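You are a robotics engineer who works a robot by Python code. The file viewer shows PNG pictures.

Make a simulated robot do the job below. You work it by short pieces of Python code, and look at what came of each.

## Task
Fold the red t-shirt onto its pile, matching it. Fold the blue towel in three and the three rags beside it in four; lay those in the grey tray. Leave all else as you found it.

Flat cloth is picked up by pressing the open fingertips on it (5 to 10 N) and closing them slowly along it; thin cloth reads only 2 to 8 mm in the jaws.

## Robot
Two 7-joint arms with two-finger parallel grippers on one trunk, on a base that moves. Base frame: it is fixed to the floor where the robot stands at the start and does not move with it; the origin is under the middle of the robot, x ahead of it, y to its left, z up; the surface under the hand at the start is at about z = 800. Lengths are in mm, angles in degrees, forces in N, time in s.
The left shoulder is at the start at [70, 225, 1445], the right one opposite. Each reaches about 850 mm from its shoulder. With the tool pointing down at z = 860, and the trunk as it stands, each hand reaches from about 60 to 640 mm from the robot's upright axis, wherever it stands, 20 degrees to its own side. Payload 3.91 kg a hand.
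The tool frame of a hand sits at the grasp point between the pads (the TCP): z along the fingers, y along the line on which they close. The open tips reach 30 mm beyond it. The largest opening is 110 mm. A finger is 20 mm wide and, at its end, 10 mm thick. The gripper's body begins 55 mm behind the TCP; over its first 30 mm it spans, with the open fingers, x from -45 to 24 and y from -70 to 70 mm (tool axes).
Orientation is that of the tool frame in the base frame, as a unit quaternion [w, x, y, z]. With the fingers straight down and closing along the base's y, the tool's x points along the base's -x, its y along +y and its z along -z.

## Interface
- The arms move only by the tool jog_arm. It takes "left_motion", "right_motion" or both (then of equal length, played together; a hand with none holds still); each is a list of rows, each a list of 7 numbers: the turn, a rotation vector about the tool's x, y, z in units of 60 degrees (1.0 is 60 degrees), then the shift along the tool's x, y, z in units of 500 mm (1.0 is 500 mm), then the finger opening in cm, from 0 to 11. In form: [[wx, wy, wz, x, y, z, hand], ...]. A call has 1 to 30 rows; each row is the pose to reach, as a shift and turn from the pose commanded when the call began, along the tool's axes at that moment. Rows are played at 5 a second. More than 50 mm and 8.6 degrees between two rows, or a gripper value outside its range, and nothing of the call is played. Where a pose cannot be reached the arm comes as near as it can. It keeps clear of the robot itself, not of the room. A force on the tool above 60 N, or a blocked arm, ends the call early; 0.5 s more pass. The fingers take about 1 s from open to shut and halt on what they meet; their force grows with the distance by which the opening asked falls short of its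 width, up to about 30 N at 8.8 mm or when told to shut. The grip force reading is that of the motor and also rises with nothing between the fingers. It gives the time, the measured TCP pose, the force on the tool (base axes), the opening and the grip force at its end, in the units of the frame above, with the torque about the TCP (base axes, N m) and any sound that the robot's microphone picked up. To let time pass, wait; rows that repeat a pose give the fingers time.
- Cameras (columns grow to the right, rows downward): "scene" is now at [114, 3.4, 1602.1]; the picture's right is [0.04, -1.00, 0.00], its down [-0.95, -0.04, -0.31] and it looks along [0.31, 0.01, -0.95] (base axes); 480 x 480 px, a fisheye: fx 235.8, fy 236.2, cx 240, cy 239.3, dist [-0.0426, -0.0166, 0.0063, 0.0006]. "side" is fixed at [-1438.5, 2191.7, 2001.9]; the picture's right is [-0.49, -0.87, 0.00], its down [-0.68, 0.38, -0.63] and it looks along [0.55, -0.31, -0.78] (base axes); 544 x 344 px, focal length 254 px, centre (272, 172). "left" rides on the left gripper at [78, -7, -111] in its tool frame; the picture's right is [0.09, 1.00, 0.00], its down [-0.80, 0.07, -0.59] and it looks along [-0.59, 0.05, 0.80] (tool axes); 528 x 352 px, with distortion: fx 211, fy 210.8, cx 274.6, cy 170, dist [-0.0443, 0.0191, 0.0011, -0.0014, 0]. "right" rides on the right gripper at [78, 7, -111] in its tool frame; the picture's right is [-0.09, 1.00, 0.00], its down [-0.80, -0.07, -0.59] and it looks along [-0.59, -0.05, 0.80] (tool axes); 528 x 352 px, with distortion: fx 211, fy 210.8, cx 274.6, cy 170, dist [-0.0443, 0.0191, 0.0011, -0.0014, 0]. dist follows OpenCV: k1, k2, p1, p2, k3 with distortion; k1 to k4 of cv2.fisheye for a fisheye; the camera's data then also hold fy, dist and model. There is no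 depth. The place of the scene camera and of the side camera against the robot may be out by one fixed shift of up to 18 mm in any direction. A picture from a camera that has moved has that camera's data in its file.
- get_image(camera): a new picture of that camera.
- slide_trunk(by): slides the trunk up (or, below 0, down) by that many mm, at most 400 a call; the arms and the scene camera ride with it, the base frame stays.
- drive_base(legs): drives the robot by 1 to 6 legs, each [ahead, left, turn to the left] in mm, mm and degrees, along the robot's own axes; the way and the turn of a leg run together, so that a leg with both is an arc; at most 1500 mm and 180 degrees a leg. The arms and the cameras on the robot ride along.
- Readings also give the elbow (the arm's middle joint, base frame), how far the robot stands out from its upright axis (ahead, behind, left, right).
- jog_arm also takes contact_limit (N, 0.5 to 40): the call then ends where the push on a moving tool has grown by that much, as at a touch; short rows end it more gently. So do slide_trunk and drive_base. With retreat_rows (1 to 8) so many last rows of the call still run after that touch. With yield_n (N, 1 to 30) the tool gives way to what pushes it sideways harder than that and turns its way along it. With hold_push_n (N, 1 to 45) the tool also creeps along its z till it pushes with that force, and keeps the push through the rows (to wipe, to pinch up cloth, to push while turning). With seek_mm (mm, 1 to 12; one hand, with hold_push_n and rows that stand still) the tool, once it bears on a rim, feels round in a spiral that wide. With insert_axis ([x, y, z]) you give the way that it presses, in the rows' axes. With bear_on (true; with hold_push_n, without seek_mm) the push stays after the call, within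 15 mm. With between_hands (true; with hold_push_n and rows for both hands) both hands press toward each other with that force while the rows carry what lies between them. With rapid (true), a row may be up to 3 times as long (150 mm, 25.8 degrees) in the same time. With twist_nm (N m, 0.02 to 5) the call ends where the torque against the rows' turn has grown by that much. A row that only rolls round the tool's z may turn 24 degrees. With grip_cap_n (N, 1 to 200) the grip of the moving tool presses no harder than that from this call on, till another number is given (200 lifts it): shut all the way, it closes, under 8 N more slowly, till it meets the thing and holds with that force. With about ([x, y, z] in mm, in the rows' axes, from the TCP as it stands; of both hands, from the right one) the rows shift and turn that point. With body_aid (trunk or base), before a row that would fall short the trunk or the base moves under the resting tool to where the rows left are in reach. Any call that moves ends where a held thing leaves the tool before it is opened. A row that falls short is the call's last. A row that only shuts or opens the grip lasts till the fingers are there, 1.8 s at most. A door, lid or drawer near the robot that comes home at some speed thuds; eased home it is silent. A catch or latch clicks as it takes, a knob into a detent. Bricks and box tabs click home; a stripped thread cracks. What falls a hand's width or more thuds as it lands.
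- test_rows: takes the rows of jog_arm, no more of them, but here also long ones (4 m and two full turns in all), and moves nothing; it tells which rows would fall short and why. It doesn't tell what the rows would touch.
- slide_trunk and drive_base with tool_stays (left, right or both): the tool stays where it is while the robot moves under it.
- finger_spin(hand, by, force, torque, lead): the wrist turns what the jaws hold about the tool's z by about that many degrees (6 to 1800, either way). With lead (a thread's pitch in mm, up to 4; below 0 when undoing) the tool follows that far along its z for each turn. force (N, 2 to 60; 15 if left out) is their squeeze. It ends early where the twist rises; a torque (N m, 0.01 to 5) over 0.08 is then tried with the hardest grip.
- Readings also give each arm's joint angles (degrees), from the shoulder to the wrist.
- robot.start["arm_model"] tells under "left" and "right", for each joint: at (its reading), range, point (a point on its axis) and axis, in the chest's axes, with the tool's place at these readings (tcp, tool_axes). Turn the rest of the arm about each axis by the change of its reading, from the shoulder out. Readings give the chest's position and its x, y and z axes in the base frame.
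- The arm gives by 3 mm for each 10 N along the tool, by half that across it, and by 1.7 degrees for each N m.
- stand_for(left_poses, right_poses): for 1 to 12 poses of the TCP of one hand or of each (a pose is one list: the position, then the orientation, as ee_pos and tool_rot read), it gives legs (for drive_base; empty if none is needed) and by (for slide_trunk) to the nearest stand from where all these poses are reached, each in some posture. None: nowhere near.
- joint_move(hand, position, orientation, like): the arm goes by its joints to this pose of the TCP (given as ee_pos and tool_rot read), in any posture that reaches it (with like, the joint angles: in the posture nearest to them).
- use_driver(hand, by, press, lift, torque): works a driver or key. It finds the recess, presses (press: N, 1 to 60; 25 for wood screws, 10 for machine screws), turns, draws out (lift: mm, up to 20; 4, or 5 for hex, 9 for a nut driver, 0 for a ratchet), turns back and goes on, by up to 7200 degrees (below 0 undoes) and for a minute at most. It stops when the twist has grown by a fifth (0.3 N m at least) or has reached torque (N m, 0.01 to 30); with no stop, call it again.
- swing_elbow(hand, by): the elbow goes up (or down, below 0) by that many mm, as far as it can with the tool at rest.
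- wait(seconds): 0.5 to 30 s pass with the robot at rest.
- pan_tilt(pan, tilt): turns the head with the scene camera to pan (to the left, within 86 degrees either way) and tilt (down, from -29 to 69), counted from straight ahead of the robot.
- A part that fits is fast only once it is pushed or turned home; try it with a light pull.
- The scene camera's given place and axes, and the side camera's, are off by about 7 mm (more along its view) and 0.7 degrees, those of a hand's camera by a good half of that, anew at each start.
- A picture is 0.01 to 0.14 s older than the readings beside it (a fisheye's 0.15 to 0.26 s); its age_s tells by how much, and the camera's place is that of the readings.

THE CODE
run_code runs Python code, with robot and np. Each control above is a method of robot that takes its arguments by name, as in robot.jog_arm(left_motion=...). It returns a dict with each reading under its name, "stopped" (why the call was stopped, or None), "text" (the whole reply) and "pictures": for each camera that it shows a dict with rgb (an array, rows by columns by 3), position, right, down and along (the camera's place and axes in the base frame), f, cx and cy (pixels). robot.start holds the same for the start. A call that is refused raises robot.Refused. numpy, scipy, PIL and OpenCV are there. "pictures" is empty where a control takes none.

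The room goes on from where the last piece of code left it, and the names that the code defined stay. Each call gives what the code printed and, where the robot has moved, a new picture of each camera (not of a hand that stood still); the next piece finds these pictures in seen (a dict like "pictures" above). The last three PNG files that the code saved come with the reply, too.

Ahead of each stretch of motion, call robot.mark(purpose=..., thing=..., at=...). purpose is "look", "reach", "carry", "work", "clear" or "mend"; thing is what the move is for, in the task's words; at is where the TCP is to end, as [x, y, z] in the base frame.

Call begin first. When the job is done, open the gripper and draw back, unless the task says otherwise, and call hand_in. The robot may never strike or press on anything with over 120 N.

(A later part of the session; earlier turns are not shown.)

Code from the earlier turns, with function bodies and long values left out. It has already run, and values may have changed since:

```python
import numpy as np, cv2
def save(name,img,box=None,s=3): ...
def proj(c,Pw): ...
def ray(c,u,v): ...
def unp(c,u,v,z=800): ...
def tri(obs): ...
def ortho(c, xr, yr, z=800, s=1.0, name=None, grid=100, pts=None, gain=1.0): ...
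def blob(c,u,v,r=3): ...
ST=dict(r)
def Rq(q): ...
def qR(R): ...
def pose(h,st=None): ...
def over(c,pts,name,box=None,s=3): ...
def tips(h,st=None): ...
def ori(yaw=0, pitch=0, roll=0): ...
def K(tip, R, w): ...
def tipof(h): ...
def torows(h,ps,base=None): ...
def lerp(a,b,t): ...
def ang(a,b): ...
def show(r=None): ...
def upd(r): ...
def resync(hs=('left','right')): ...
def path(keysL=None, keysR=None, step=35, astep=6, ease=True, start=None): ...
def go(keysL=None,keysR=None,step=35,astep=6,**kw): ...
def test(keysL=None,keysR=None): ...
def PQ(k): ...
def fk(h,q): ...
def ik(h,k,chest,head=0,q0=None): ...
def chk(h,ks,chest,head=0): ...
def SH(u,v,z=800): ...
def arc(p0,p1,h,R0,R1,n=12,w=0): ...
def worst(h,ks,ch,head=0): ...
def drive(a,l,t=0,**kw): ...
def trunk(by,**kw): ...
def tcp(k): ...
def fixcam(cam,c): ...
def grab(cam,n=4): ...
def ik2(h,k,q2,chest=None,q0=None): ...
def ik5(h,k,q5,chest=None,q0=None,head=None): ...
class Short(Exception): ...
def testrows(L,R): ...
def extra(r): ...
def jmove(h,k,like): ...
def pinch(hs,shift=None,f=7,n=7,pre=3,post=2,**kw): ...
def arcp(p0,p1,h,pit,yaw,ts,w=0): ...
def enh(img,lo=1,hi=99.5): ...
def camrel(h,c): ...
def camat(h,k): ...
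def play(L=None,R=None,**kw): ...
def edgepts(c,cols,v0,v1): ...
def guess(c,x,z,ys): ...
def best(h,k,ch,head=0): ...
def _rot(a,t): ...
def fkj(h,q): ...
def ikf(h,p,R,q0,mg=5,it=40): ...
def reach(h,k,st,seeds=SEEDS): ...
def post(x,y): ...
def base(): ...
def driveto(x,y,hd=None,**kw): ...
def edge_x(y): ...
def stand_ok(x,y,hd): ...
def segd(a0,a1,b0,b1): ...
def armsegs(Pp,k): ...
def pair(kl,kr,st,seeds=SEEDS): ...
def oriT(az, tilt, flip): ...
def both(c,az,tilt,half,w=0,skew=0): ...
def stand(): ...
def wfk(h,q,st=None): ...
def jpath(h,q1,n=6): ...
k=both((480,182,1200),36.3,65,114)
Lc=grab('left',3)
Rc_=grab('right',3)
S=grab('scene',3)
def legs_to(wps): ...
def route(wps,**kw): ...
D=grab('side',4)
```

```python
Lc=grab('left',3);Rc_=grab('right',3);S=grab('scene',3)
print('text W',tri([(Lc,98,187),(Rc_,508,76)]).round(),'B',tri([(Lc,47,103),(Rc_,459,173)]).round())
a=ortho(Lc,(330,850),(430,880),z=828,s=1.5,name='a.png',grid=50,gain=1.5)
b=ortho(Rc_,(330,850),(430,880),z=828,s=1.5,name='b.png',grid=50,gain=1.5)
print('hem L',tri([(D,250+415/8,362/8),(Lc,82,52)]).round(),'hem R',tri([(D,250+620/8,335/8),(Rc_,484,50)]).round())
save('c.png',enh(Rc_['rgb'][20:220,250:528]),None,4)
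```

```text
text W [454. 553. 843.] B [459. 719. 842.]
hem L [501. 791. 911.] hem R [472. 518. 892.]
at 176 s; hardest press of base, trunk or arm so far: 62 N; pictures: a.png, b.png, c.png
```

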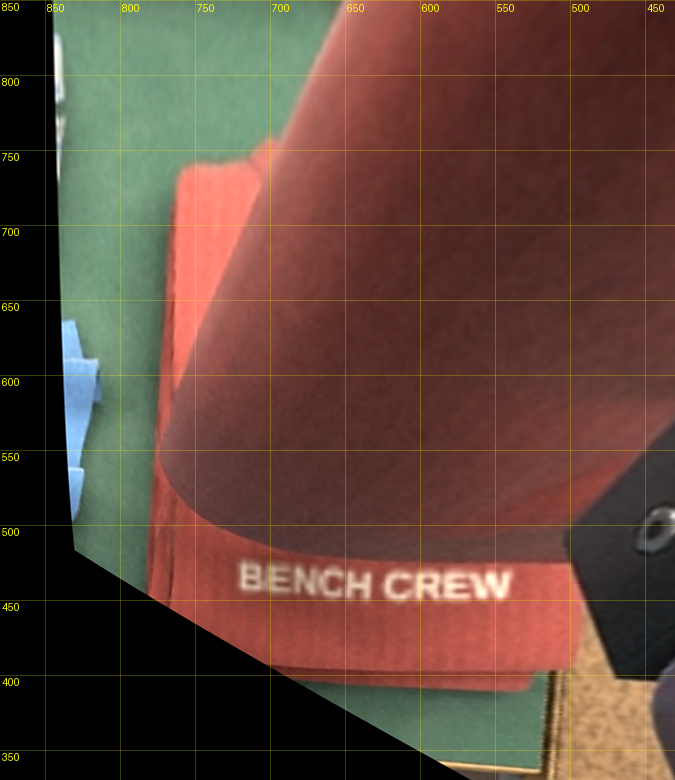

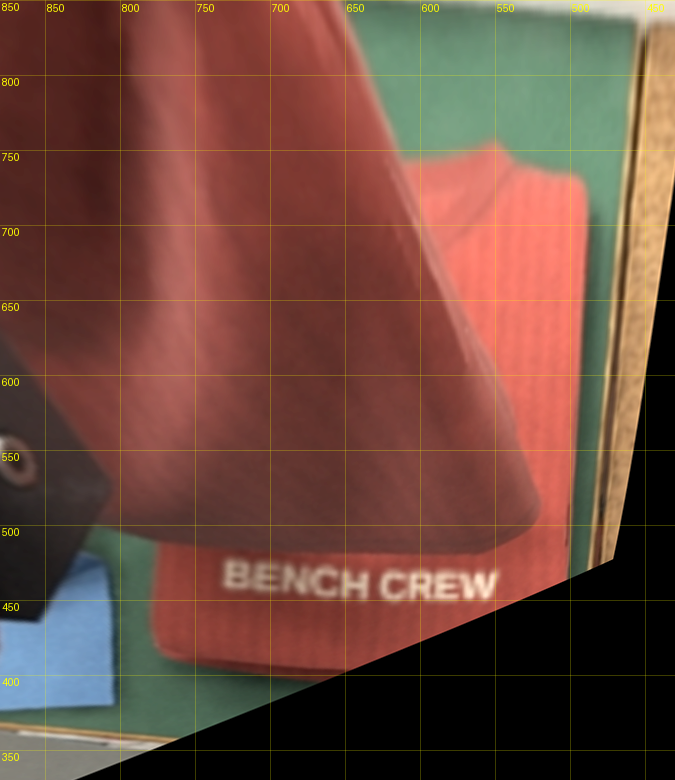

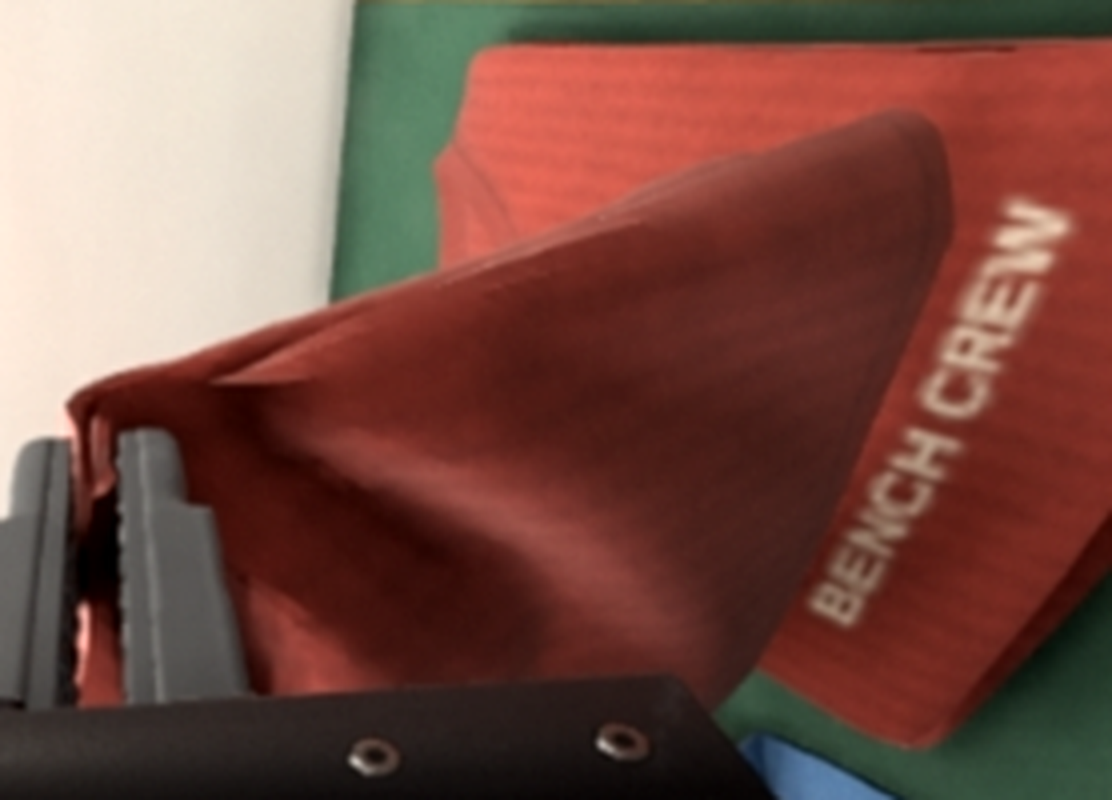

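```python
def py(x): return 634-0.042*(x-440)
seq=[both((600,py(600),1195),-2.5,67,114),both((745,py(745),1172),-2.5,68,114)]
go([s[0] for s in seq],[s[1] for s in seq],step=28);show()
D=grab('side',4);save('a.png',D['rgb'],(260,0,360,70),10)
Lc=grab('left',2);Rc_=grab('right',2)
save('b.png',enh(Lc['rgb'][10:210,0:300]),None,3);save('c.png',enh(Rc_['rgb'][10:210,228:528]),None,3)
```

```text
left tip [ 749.8  733.  1171.4] z [ 0.93 -0.04 -0.38] w 7.3 gf 24.5 F [-0.3, -2.6, -4.0] el [288.0, 930.0, 1431.0] q [90, 11, -124, 54, -15, -33, 43]
right tip [ 740.4  505.  1172.3] z [ 0.93 -0.04 -0.37] w 7.3 gf 23.6 F [-0.6, 4.0, 0.8] el [175.0, 454.0, 1234.0] q [42, 0, -19, 56, 8, -31, -78]
t 180.0 base [-98.6, 688.5, -3.8] chest [-87.5, 688.9, 1443.6]
at 181 s; hardest press of base, trunk or arm so far: 62 N; pictures: scene, right, left, side, a.png, b.png, c.png
```

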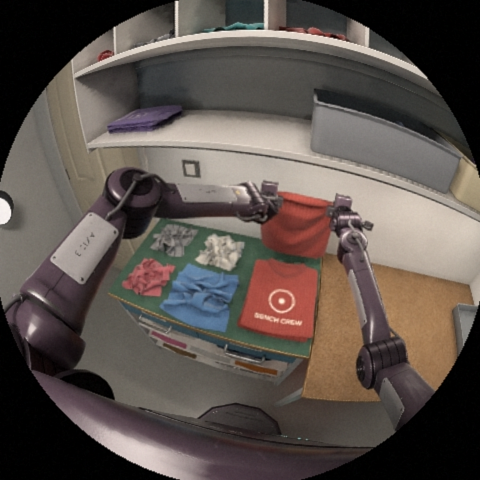

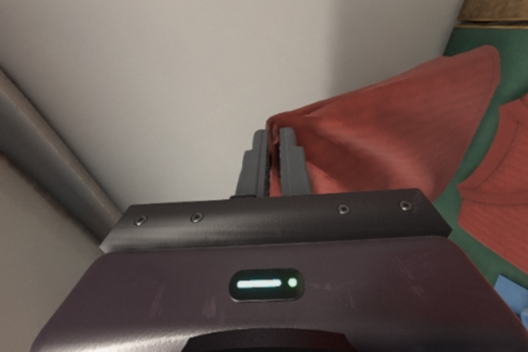

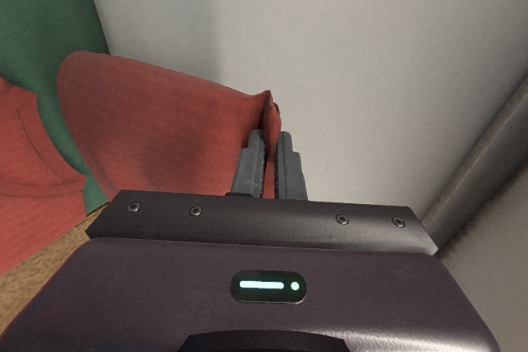

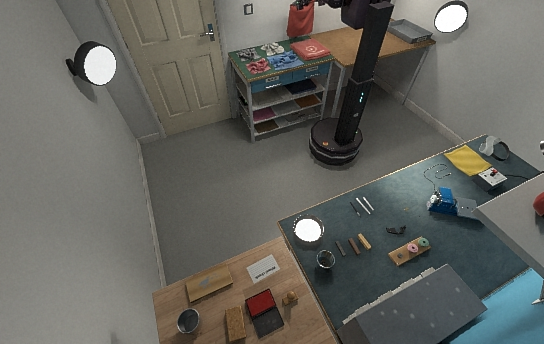

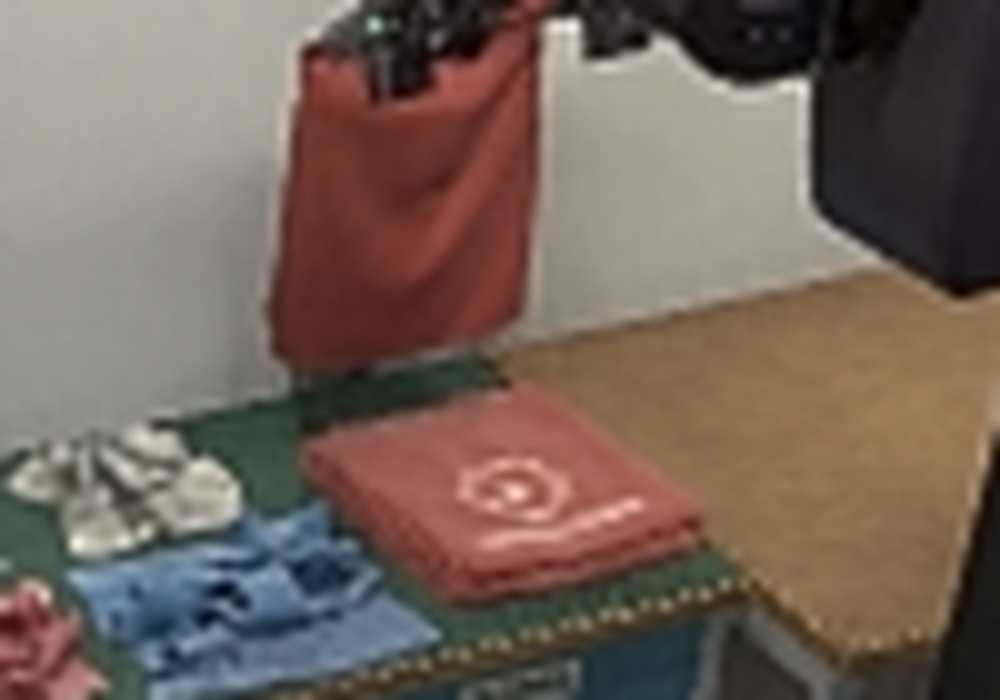

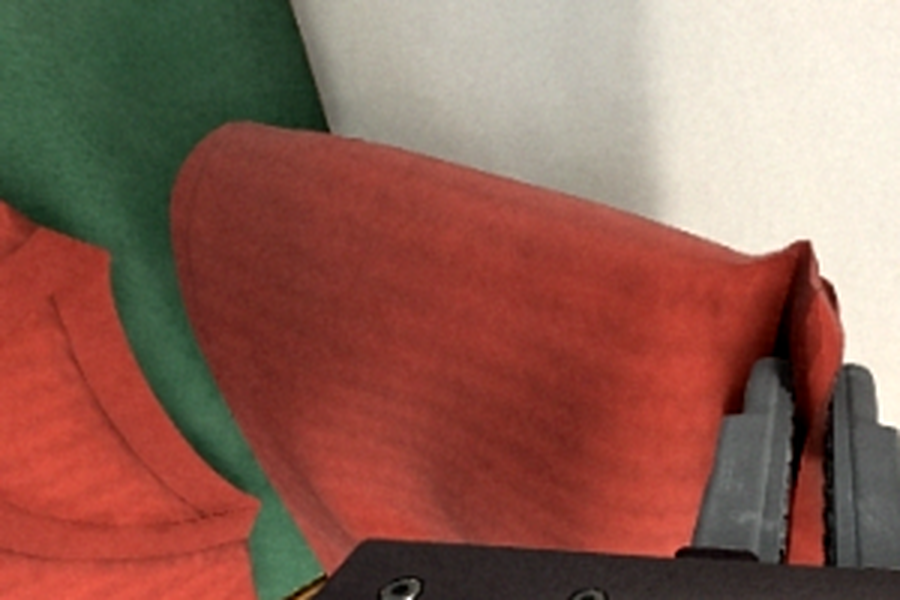

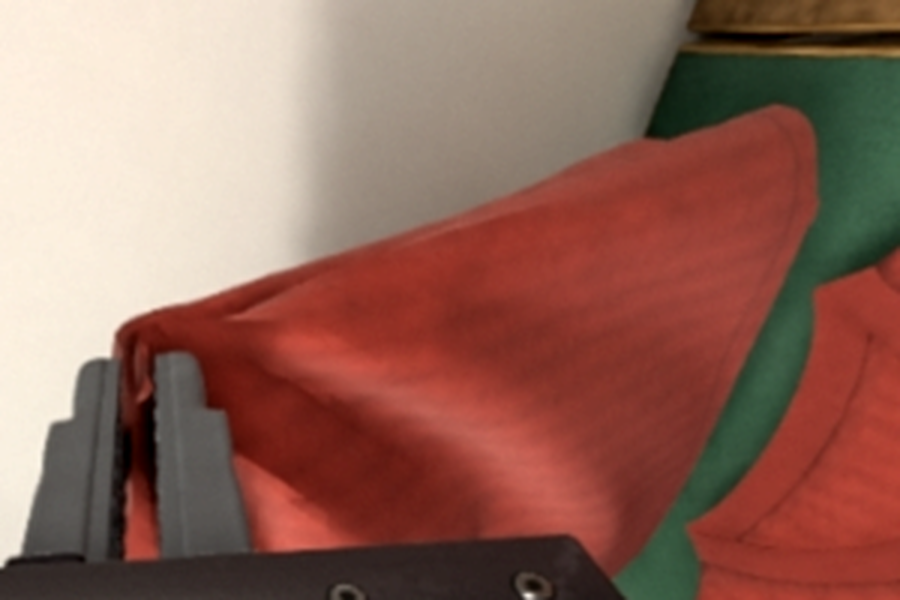

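```python
S=grab('scene',4)
save('a.png',enh(S['rgb'][180:280,245:345]),None,8)
def onplane_y(c,u,v,y):
    d=ray(c,u,v);p=np.asarray(c['position']);return p+d*(y-p[1])/d[1]
print('R cam hem pts on y planes')
for u,v in[(228+817/3,10+200/3),(228+750/3,10+345/3),(228+700/3,10+455/3)]:
    print([onplane_y(Rc_,u,v,y).round() for y in(520,560,600,640)])
print('L cam')
for u,v in[(172/3,10+220/3),(215/3,10+370/3),(280/3,10+490/3)]:
    print([onplane_y(Lc,u,v,y).round() for y in(720,680,640,600)])
for z in(840,860,880,900): print(z,unp(S,295,256,z).round(),unp(D,260+40,35.8,z).round())
```

```text
R cam hem pts on y planes
[array([783., 520., 805.]), array([865., 560., 616.]), array([947., 600., 427.]), array([1028.,  640.,  238.])]
[array([701., 520., 994.]), array([746., 560., 891.]), array([790., 600., 788.]), array([834., 640., 685.])]
[array([ 671.,  520., 1063.]), array([702., 560., 991.]), array([733., 600., 920.]), array([763., 640., 848.])]
L cam
[array([770., 720., 876.]), array([832., 680., 733.]), array([893., 640., 590.]), array([955., 600., 447.])]
[array([ 702.,  720., 1013.]), array([736., 680., 926.]), array([770., 640., 840.]), array([803., 600., 754.])]
[array([ 676.,  720., 1076.]), array([ 699.,  680., 1016.]), array([722., 640., 956.]), array([745., 600., 896.])]
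840 [776. 597. 840.] [814. 603. 840.]
860 [758. 600. 860.] [776. 631. 860.]
880 [740. 603. 880.] [737. 658. 880.]
900 [722. 605. 900.] [698. 685. 900.]
at 181 s; hardest press of base, trunk or arm so far: 62 N; pictures: a.png
```

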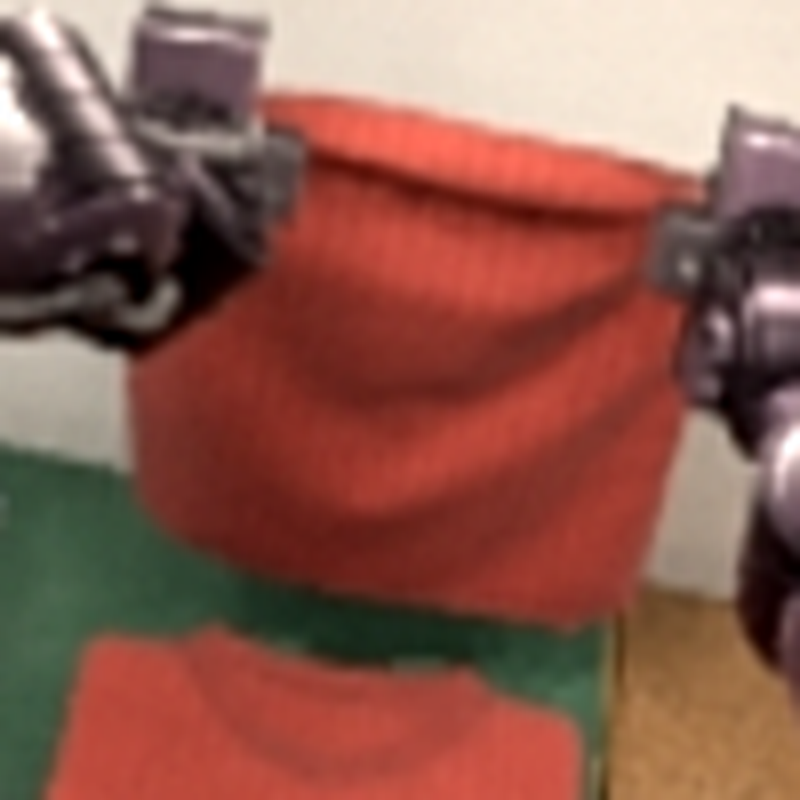

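```python
seq=[both((722,py(722),1136),-2.5,68,114),both((672,py(672),1100),-2.5,66,114),both((610,py(610),1046),-2.5,62,114),both((555,py(555),992),-2.5,58,114)]
go([s[0] for s in seq],[s[1] for s in seq],step=20);show()
D=grab('side',4);save('a.png',D['rgb'],(260,0,360,70),10)
```

```text
left tip [559.9 741.7 992.1] z [ 0.85 -0.04 -0.52] w 7.3 gf 24.9 F [-0.5, -1.6, -1.9] el [271.0, 979.0, 1370.0] q [78, 20, -130, 80, -6, -54, 42]
right tip [549.9 515.2 992.2] z [ 0.85 -0.04 -0.53] w 7.3 gf 22.8 F [-2.1, 2.9, 1.6] el [15.0, 431.0, 1151.0] q [7, 6, -24, 82, 16, -31, -79]
t 185.0 base [-98.6, 688.5, -3.8] chest [-89.9, 689.2, 1444.6]
at 187 s; hardest press of base, trunk or arm so far: 62 N; pictures: scene, right, left, side, a.png
```

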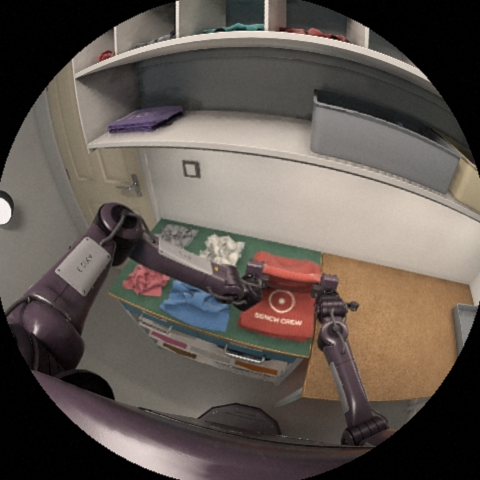

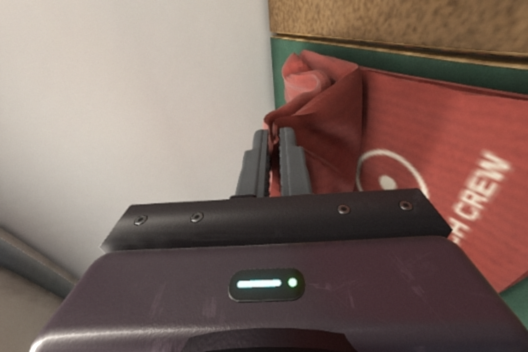

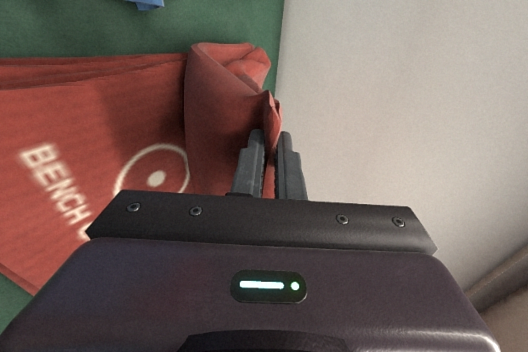

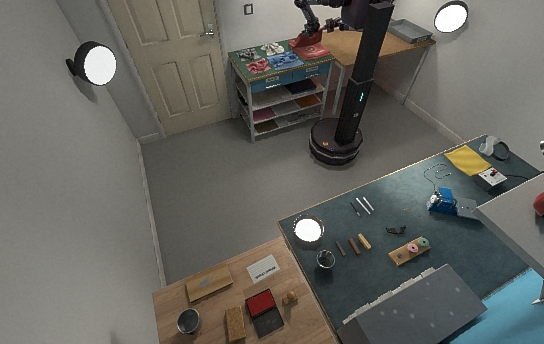

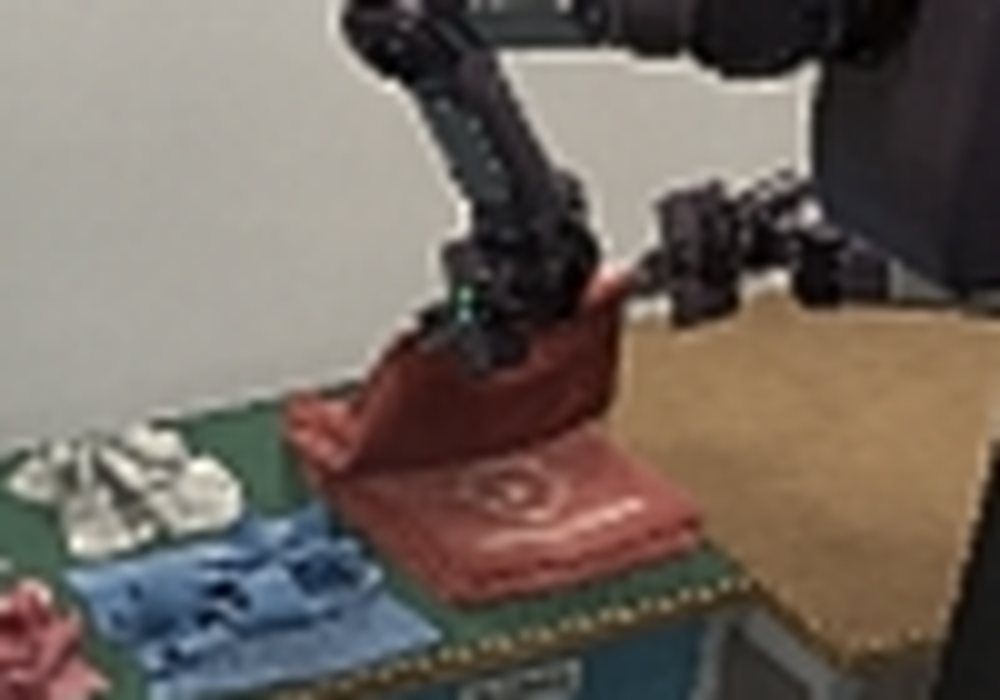

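```python
seq=[both((505,py(505),940),-2.5,56,114),both((468,py(468),897),-2.5,55,114),both((450,py(450),872),-2.5,55,114)]
go([s[0] for s in seq],[s[1] for s in seq],step=18);show()
S=grab('scene',4);ortho(S,(330,850),(430,880),z=850,s=2,name='a.png',grid=50)
Lc=grab('left',2);Rc_=grab('right',2)
save('b.png',enh(Lc['rgb'][10:210,130:450]),None,3);save('c.png',enh(Rc_['rgb'][10:210,100:420]),None,3)
```

```text
left tip [455.6 747.4 872.4] z [ 0.82 -0.03 -0.57] w 7.3 gf 24.1 F [-0.5, -0.3, 0.0] el [235.0, 970.0, 1284.0] q [59, 17, -134, 74, 16, -58, 29]
right tip [444.9 519.7 871.5] z [ 0.82 -0.03 -0.57] w 7.0 gf 23.2 F [-1.5, 2.5, 0.6] el [-49.0, 428.0, 1147.0] q [-5, 8, -27, 76, 19, -16, -75]
t 193.6 base [-98.6, 688.5, -3.8] chest [-91.0, 689.3, 1445.2]
at 195 s; hardest press of base, trunk or arm so far: 62 N; pictures: scene, right, left, side, a.png, b.png, c.png
```

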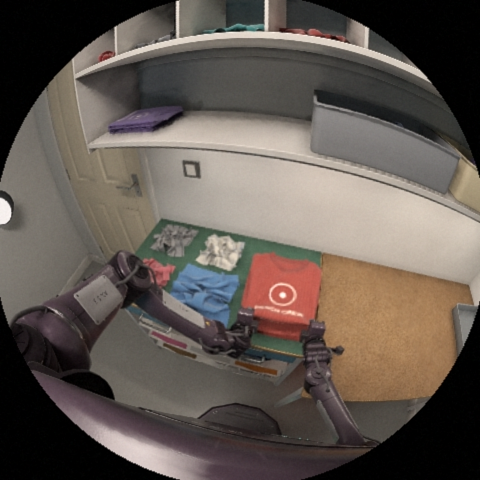

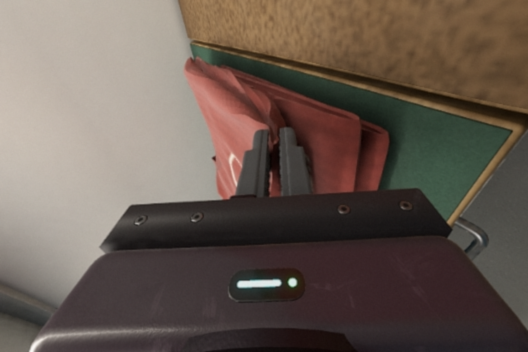

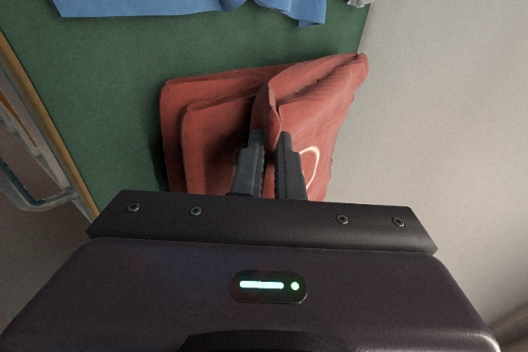

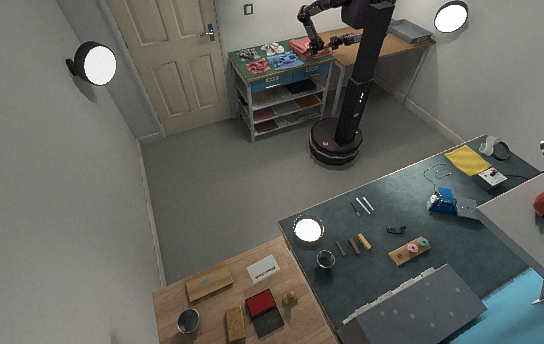

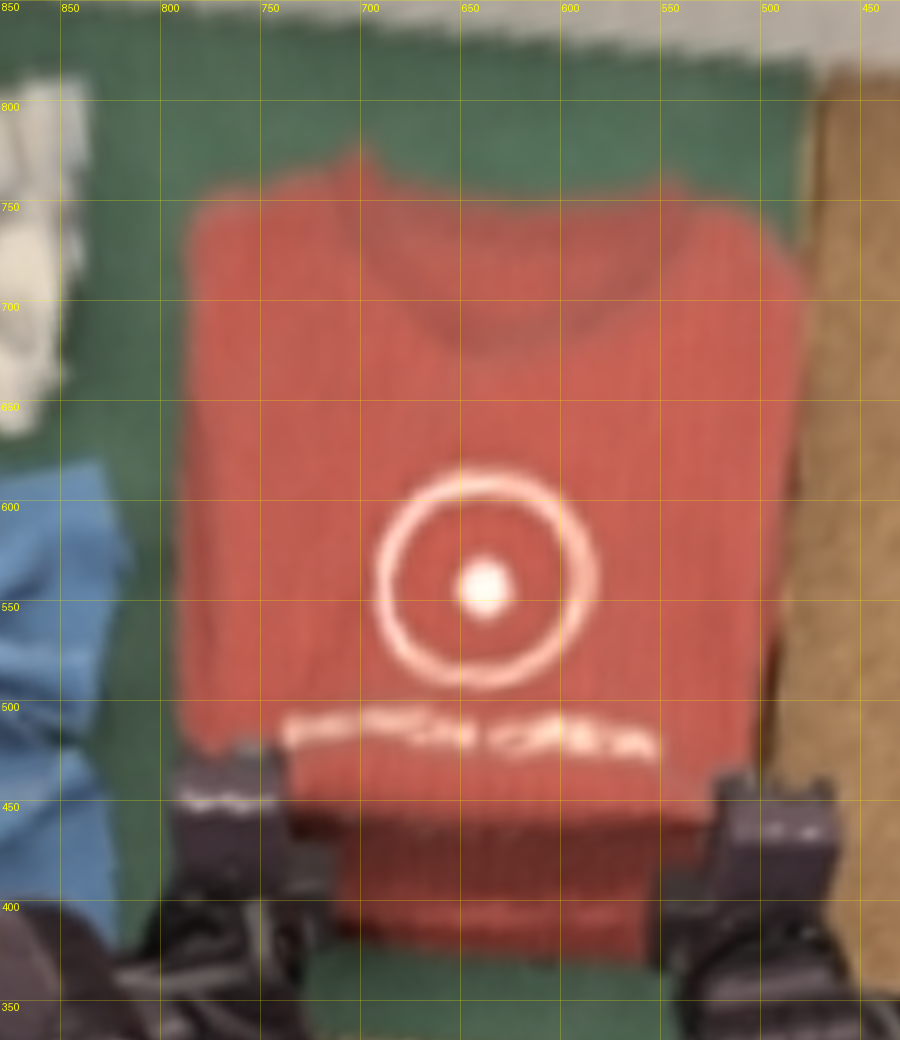

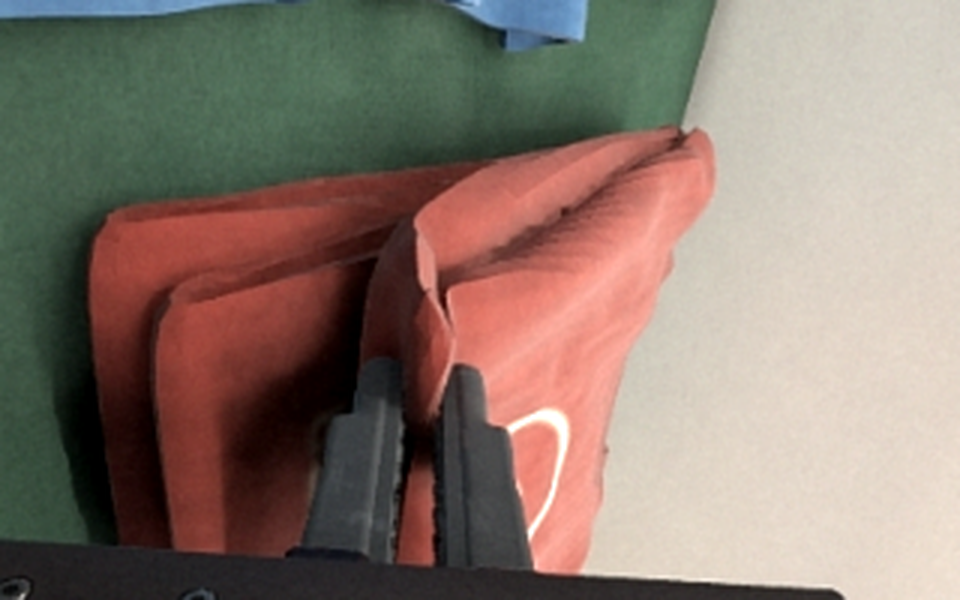

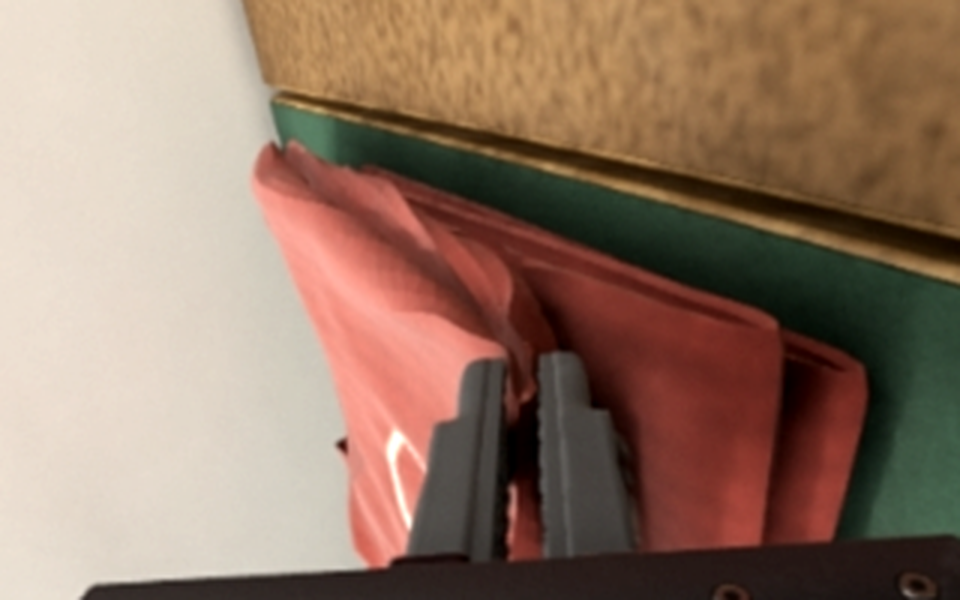

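```python
k=both((436,py(436),859),-2.5,62,114)
go([k[0]],[k[1]],step=8,astep=3)
robot.mark(purpose="clear",thing="red t-shirt",at=[330,640,900])
a=both((439,py(436),865),-2.5,62,114,24)
seq=[both((410,py(410),868),-2.5,62,114,24),both((375,py(375),875),-2.5,62,114,24),both((345,py(345),910),-2.5,55,130,24)]
L,R=path([s[0] for s in seq],[s[1] for s in seq],step=18,start={'left':a[0],'right':a[1]})
play([a[0]]*4+L,[a[1]]*4+R);show()
S=grab('scene',4);ortho(S,(330,850),(430,880),z=850,s=2,name='a.png',grid=50)
Lc=grab('left',2);Rc_=grab('right',2)
save('b.png',enh(Lc['rgb'][10:210,130:450]),None,3);save('c.png',enh(Rc_['rgb'][10:210,100:420]),None,3)
```

```text
left tip [350.9 767.7 910.3] z [ 0.82 -0.03 -0.58] w 24.3 gf 0.0 F [0.3, 0.0, -1.8] el [175.0, 1032.0, 1243.0] q [44, 30, -126, 92, 61, -61, -22]
right tip [340.2 507.4 909.5] z [ 0.82 -0.04 -0.57] w 24.0 gf 0.0 F [-1.6, 1.8, 1.5] el [-148.0, 397.0, 1171.0] q [-24, 15, -27, 99, 25, -18, -79]
t 200.4 base [-98.6, 688.5, -3.8] chest [-92.8, 689.3, 1444.5]
at 200 s; hardest press of base, trunk or arm so far: 62 N; pictures: scene, right, left, side, a.png, b.png, c.png
```

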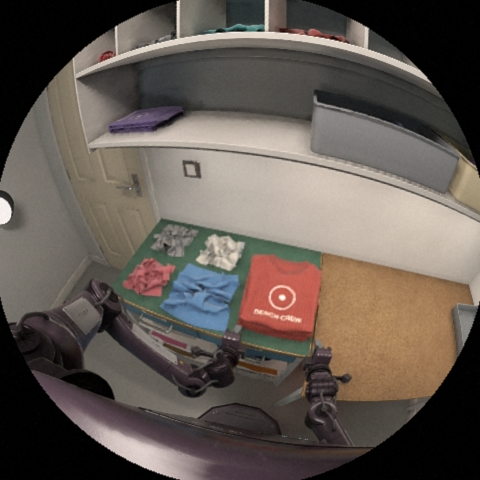

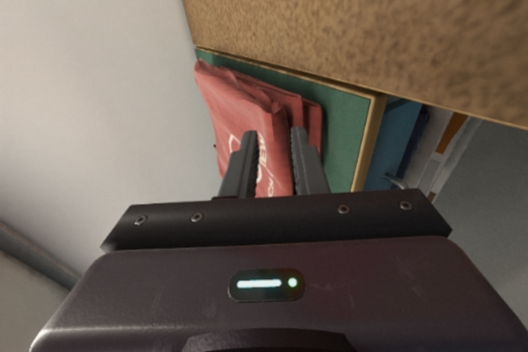

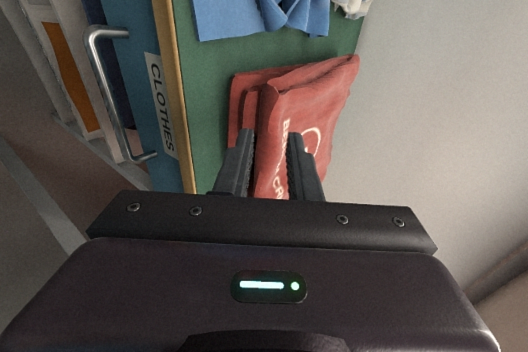

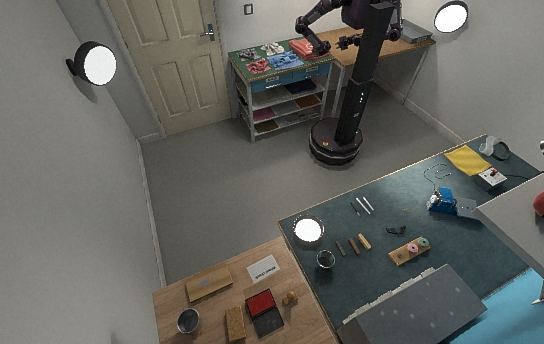

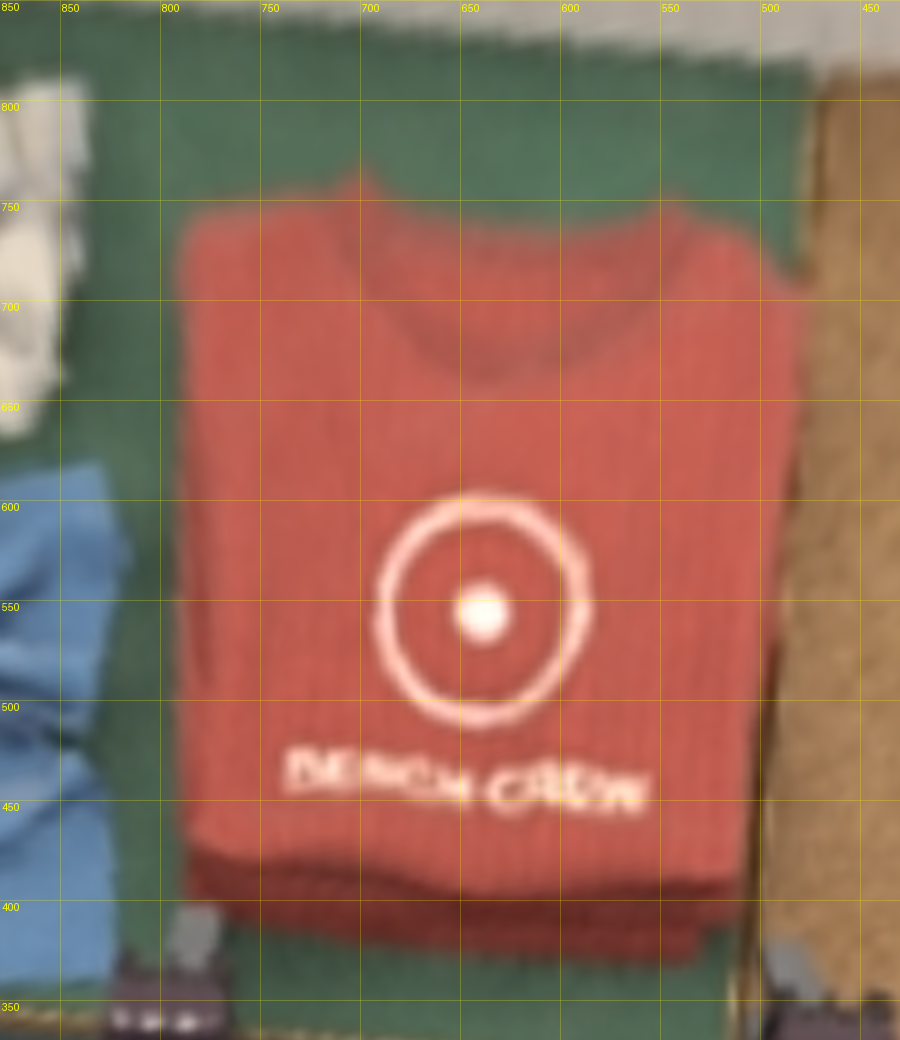

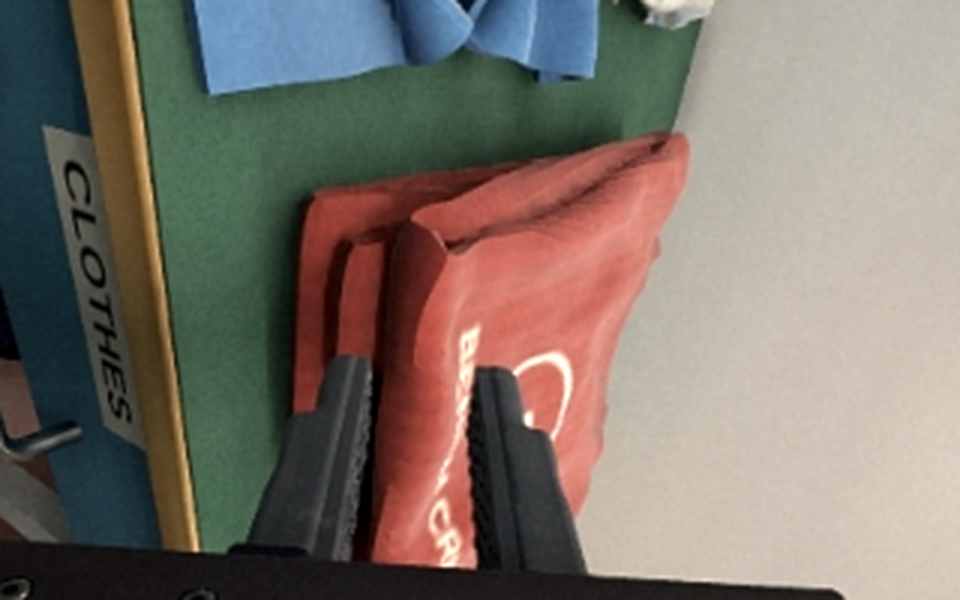

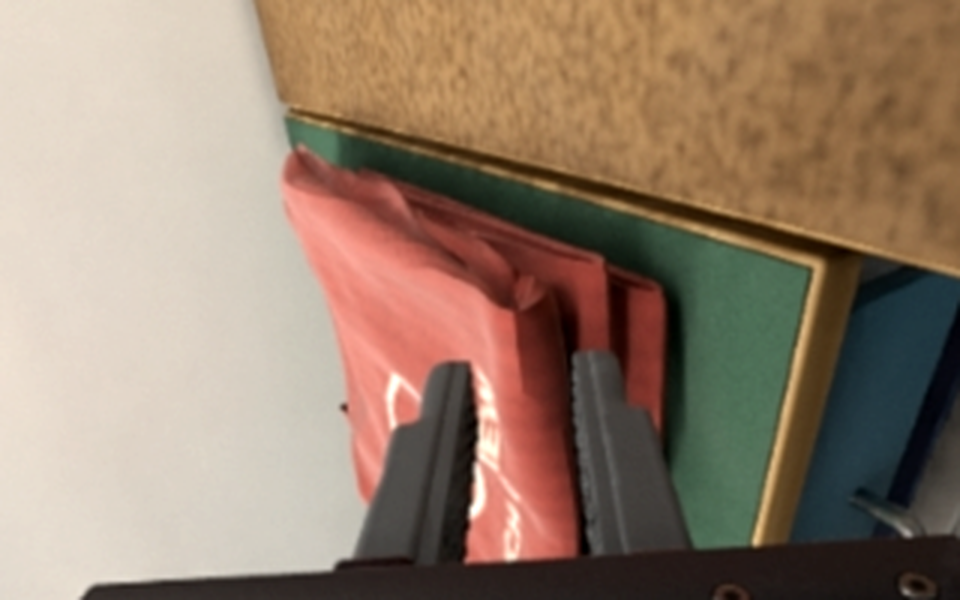

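```python
D=grab('side',4);S=grab('scene',6)
def pl_(x,y): return 130+x/3,10+y/3
def pr_(x,y): return 100+x/3,10+y/3
print('B',tri([(Lc,*pl_(470,335)),(S,*[float(x) for x in proj(S,(465,733,850))[:2]])]).round())
print('dot',tri([(Lc,*pl_(530,418)),(S,*[float(x) for x in proj(S,(545,640,850))[:2]])]).round())
print('W',tri([(Rc_,*pr_(480,380)),(S,*[float(x) for x in proj(S,(453,560,850))[:2]])]).round())
print('Lsh',tri([(Lc,*pl_(683,135)),(S,*[float(x) for x in proj(S,(740,786,850))[:2]])]).round())
print('Rsh',tri([(Rc_,*pr_(298,148)),(S,*[float(x) for x in proj(S,(703,477,850))[:2]])]).round())
ortho(S,(340,980),(780,1440),z=810,s=1.8,name='a.png',grid=50)
save('b.png',D['rgb'],(225,25,345,85),10)
```

```text
B [458. 732. 863.]
dot [542. 643. 860.]
W [451. 559. 862.]
Lsh [734. 784. 856.]
Rsh [713. 471. 839.]
at 200 s; hardest press of base, trunk or arm so far: 62 N; pictures: a.png, b.png
```

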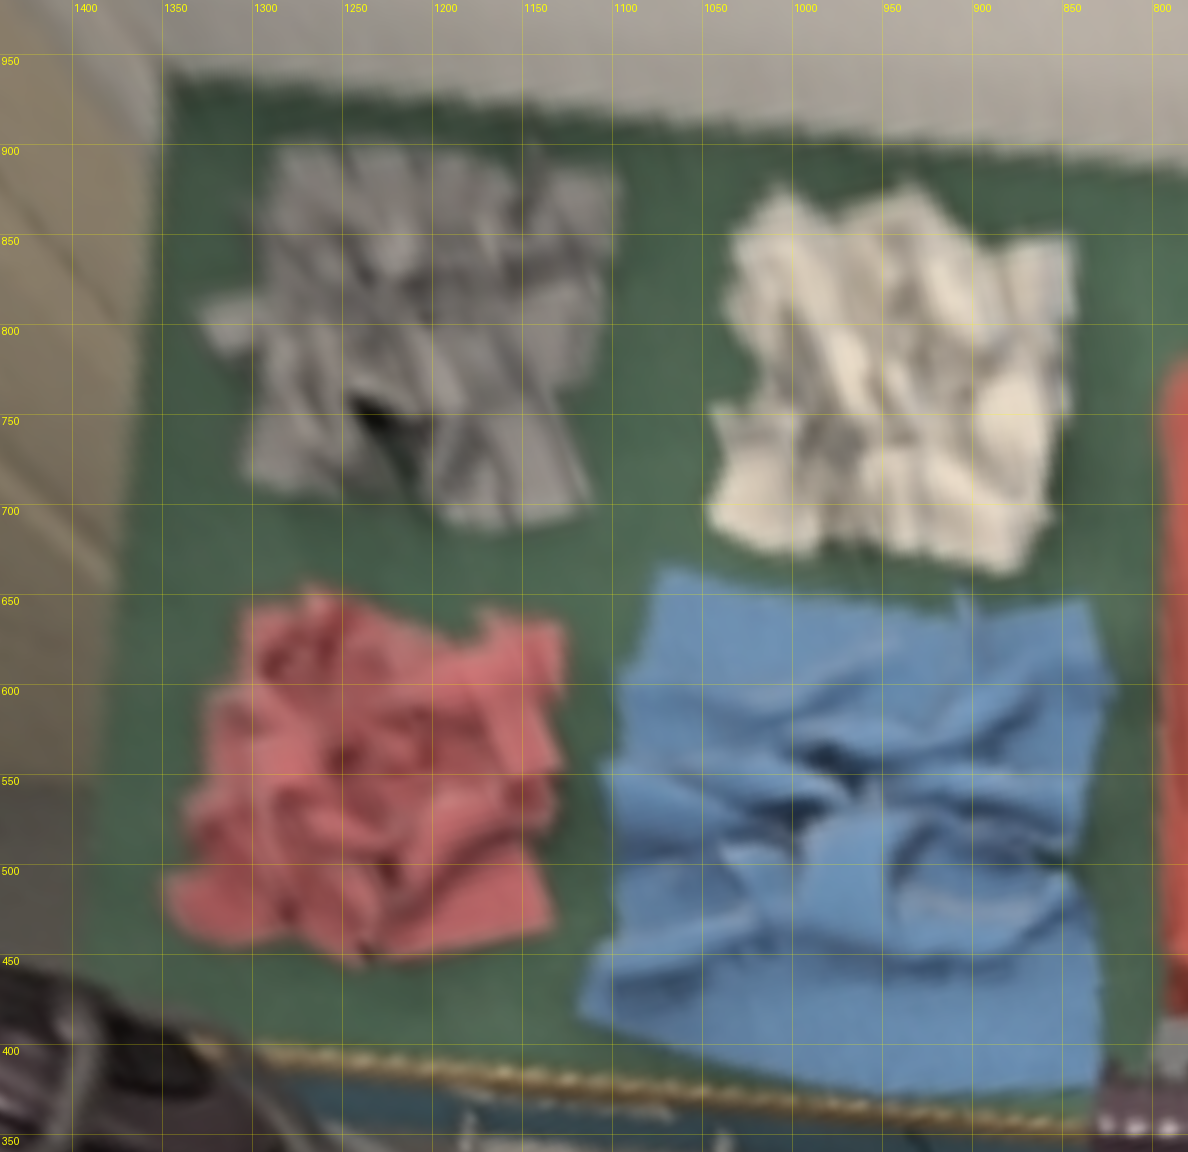

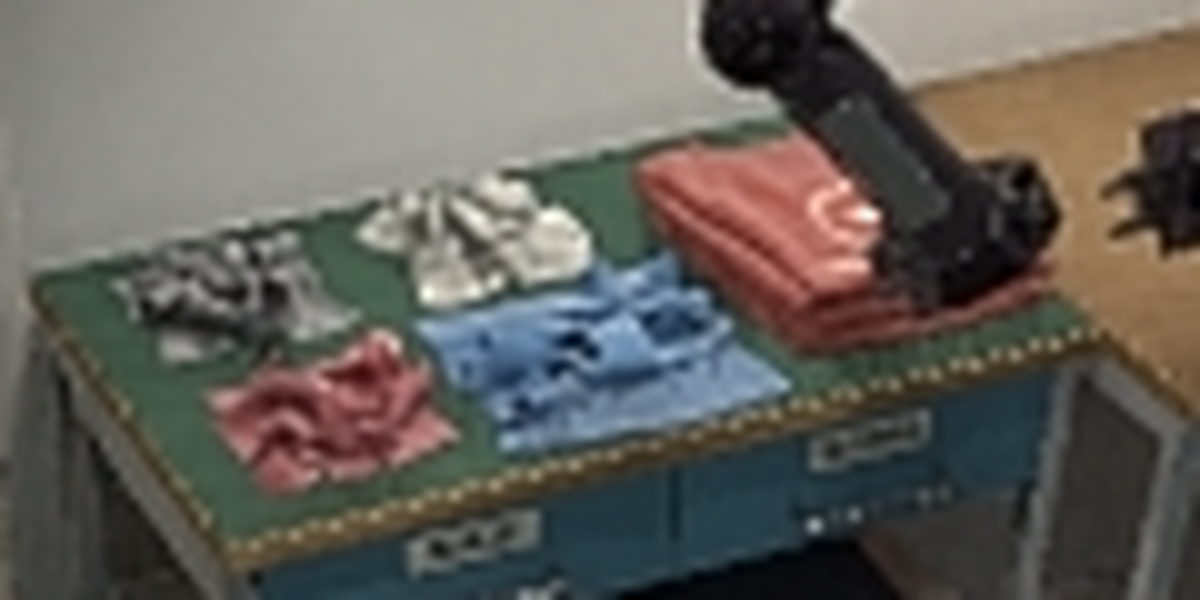

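```python
robot.mark(purpose="reach",thing="blue towel: near corners",at=[410,975,930])
k=both((315,690,935),-4,8,132,32)
go([k[0]],[k[1]],step=35,astep=7);
route([(-8,975,-5)]);show()
Lc=grab('left',3);Rc_=grab('right',3)
ortho(Lc,(340,560),(980,1200),z=802,s=3,name='a.png',grid=20,pts=tips('left'))
ortho(Rc_,(320,540),(760,980),z=802,s=3,name='b.png',grid=20,pts=tips('right'))
```

```text
left tip [ 418.1 1099.5  934.9] z [ 0.14 -0.01 -0.99] w 31.3 gf 0.0 F [0.9, 0.1, -2.1] el [217.0, 1352.0, 1226.0] q [26, 37, -50, 98, -78, -52, 34]
right tip [393.5 837.7 935.3] z [ 0.14 -0.01 -0.99] w 32.1 gf 0.0 F [-0.4, 0.2, 0.4] el [25.0, 722.0, 1146.0] q [-7, 7, -29, 104, 25, -87, -86]
t 206.2 base [-2.2, 976.0, -4.8] chest [-0.8, 977.9, 1444.8]
at 206 s; hardest press of base, trunk or arm so far: 62 N; pictures: scene, right, left, side, a.png, b.png
```

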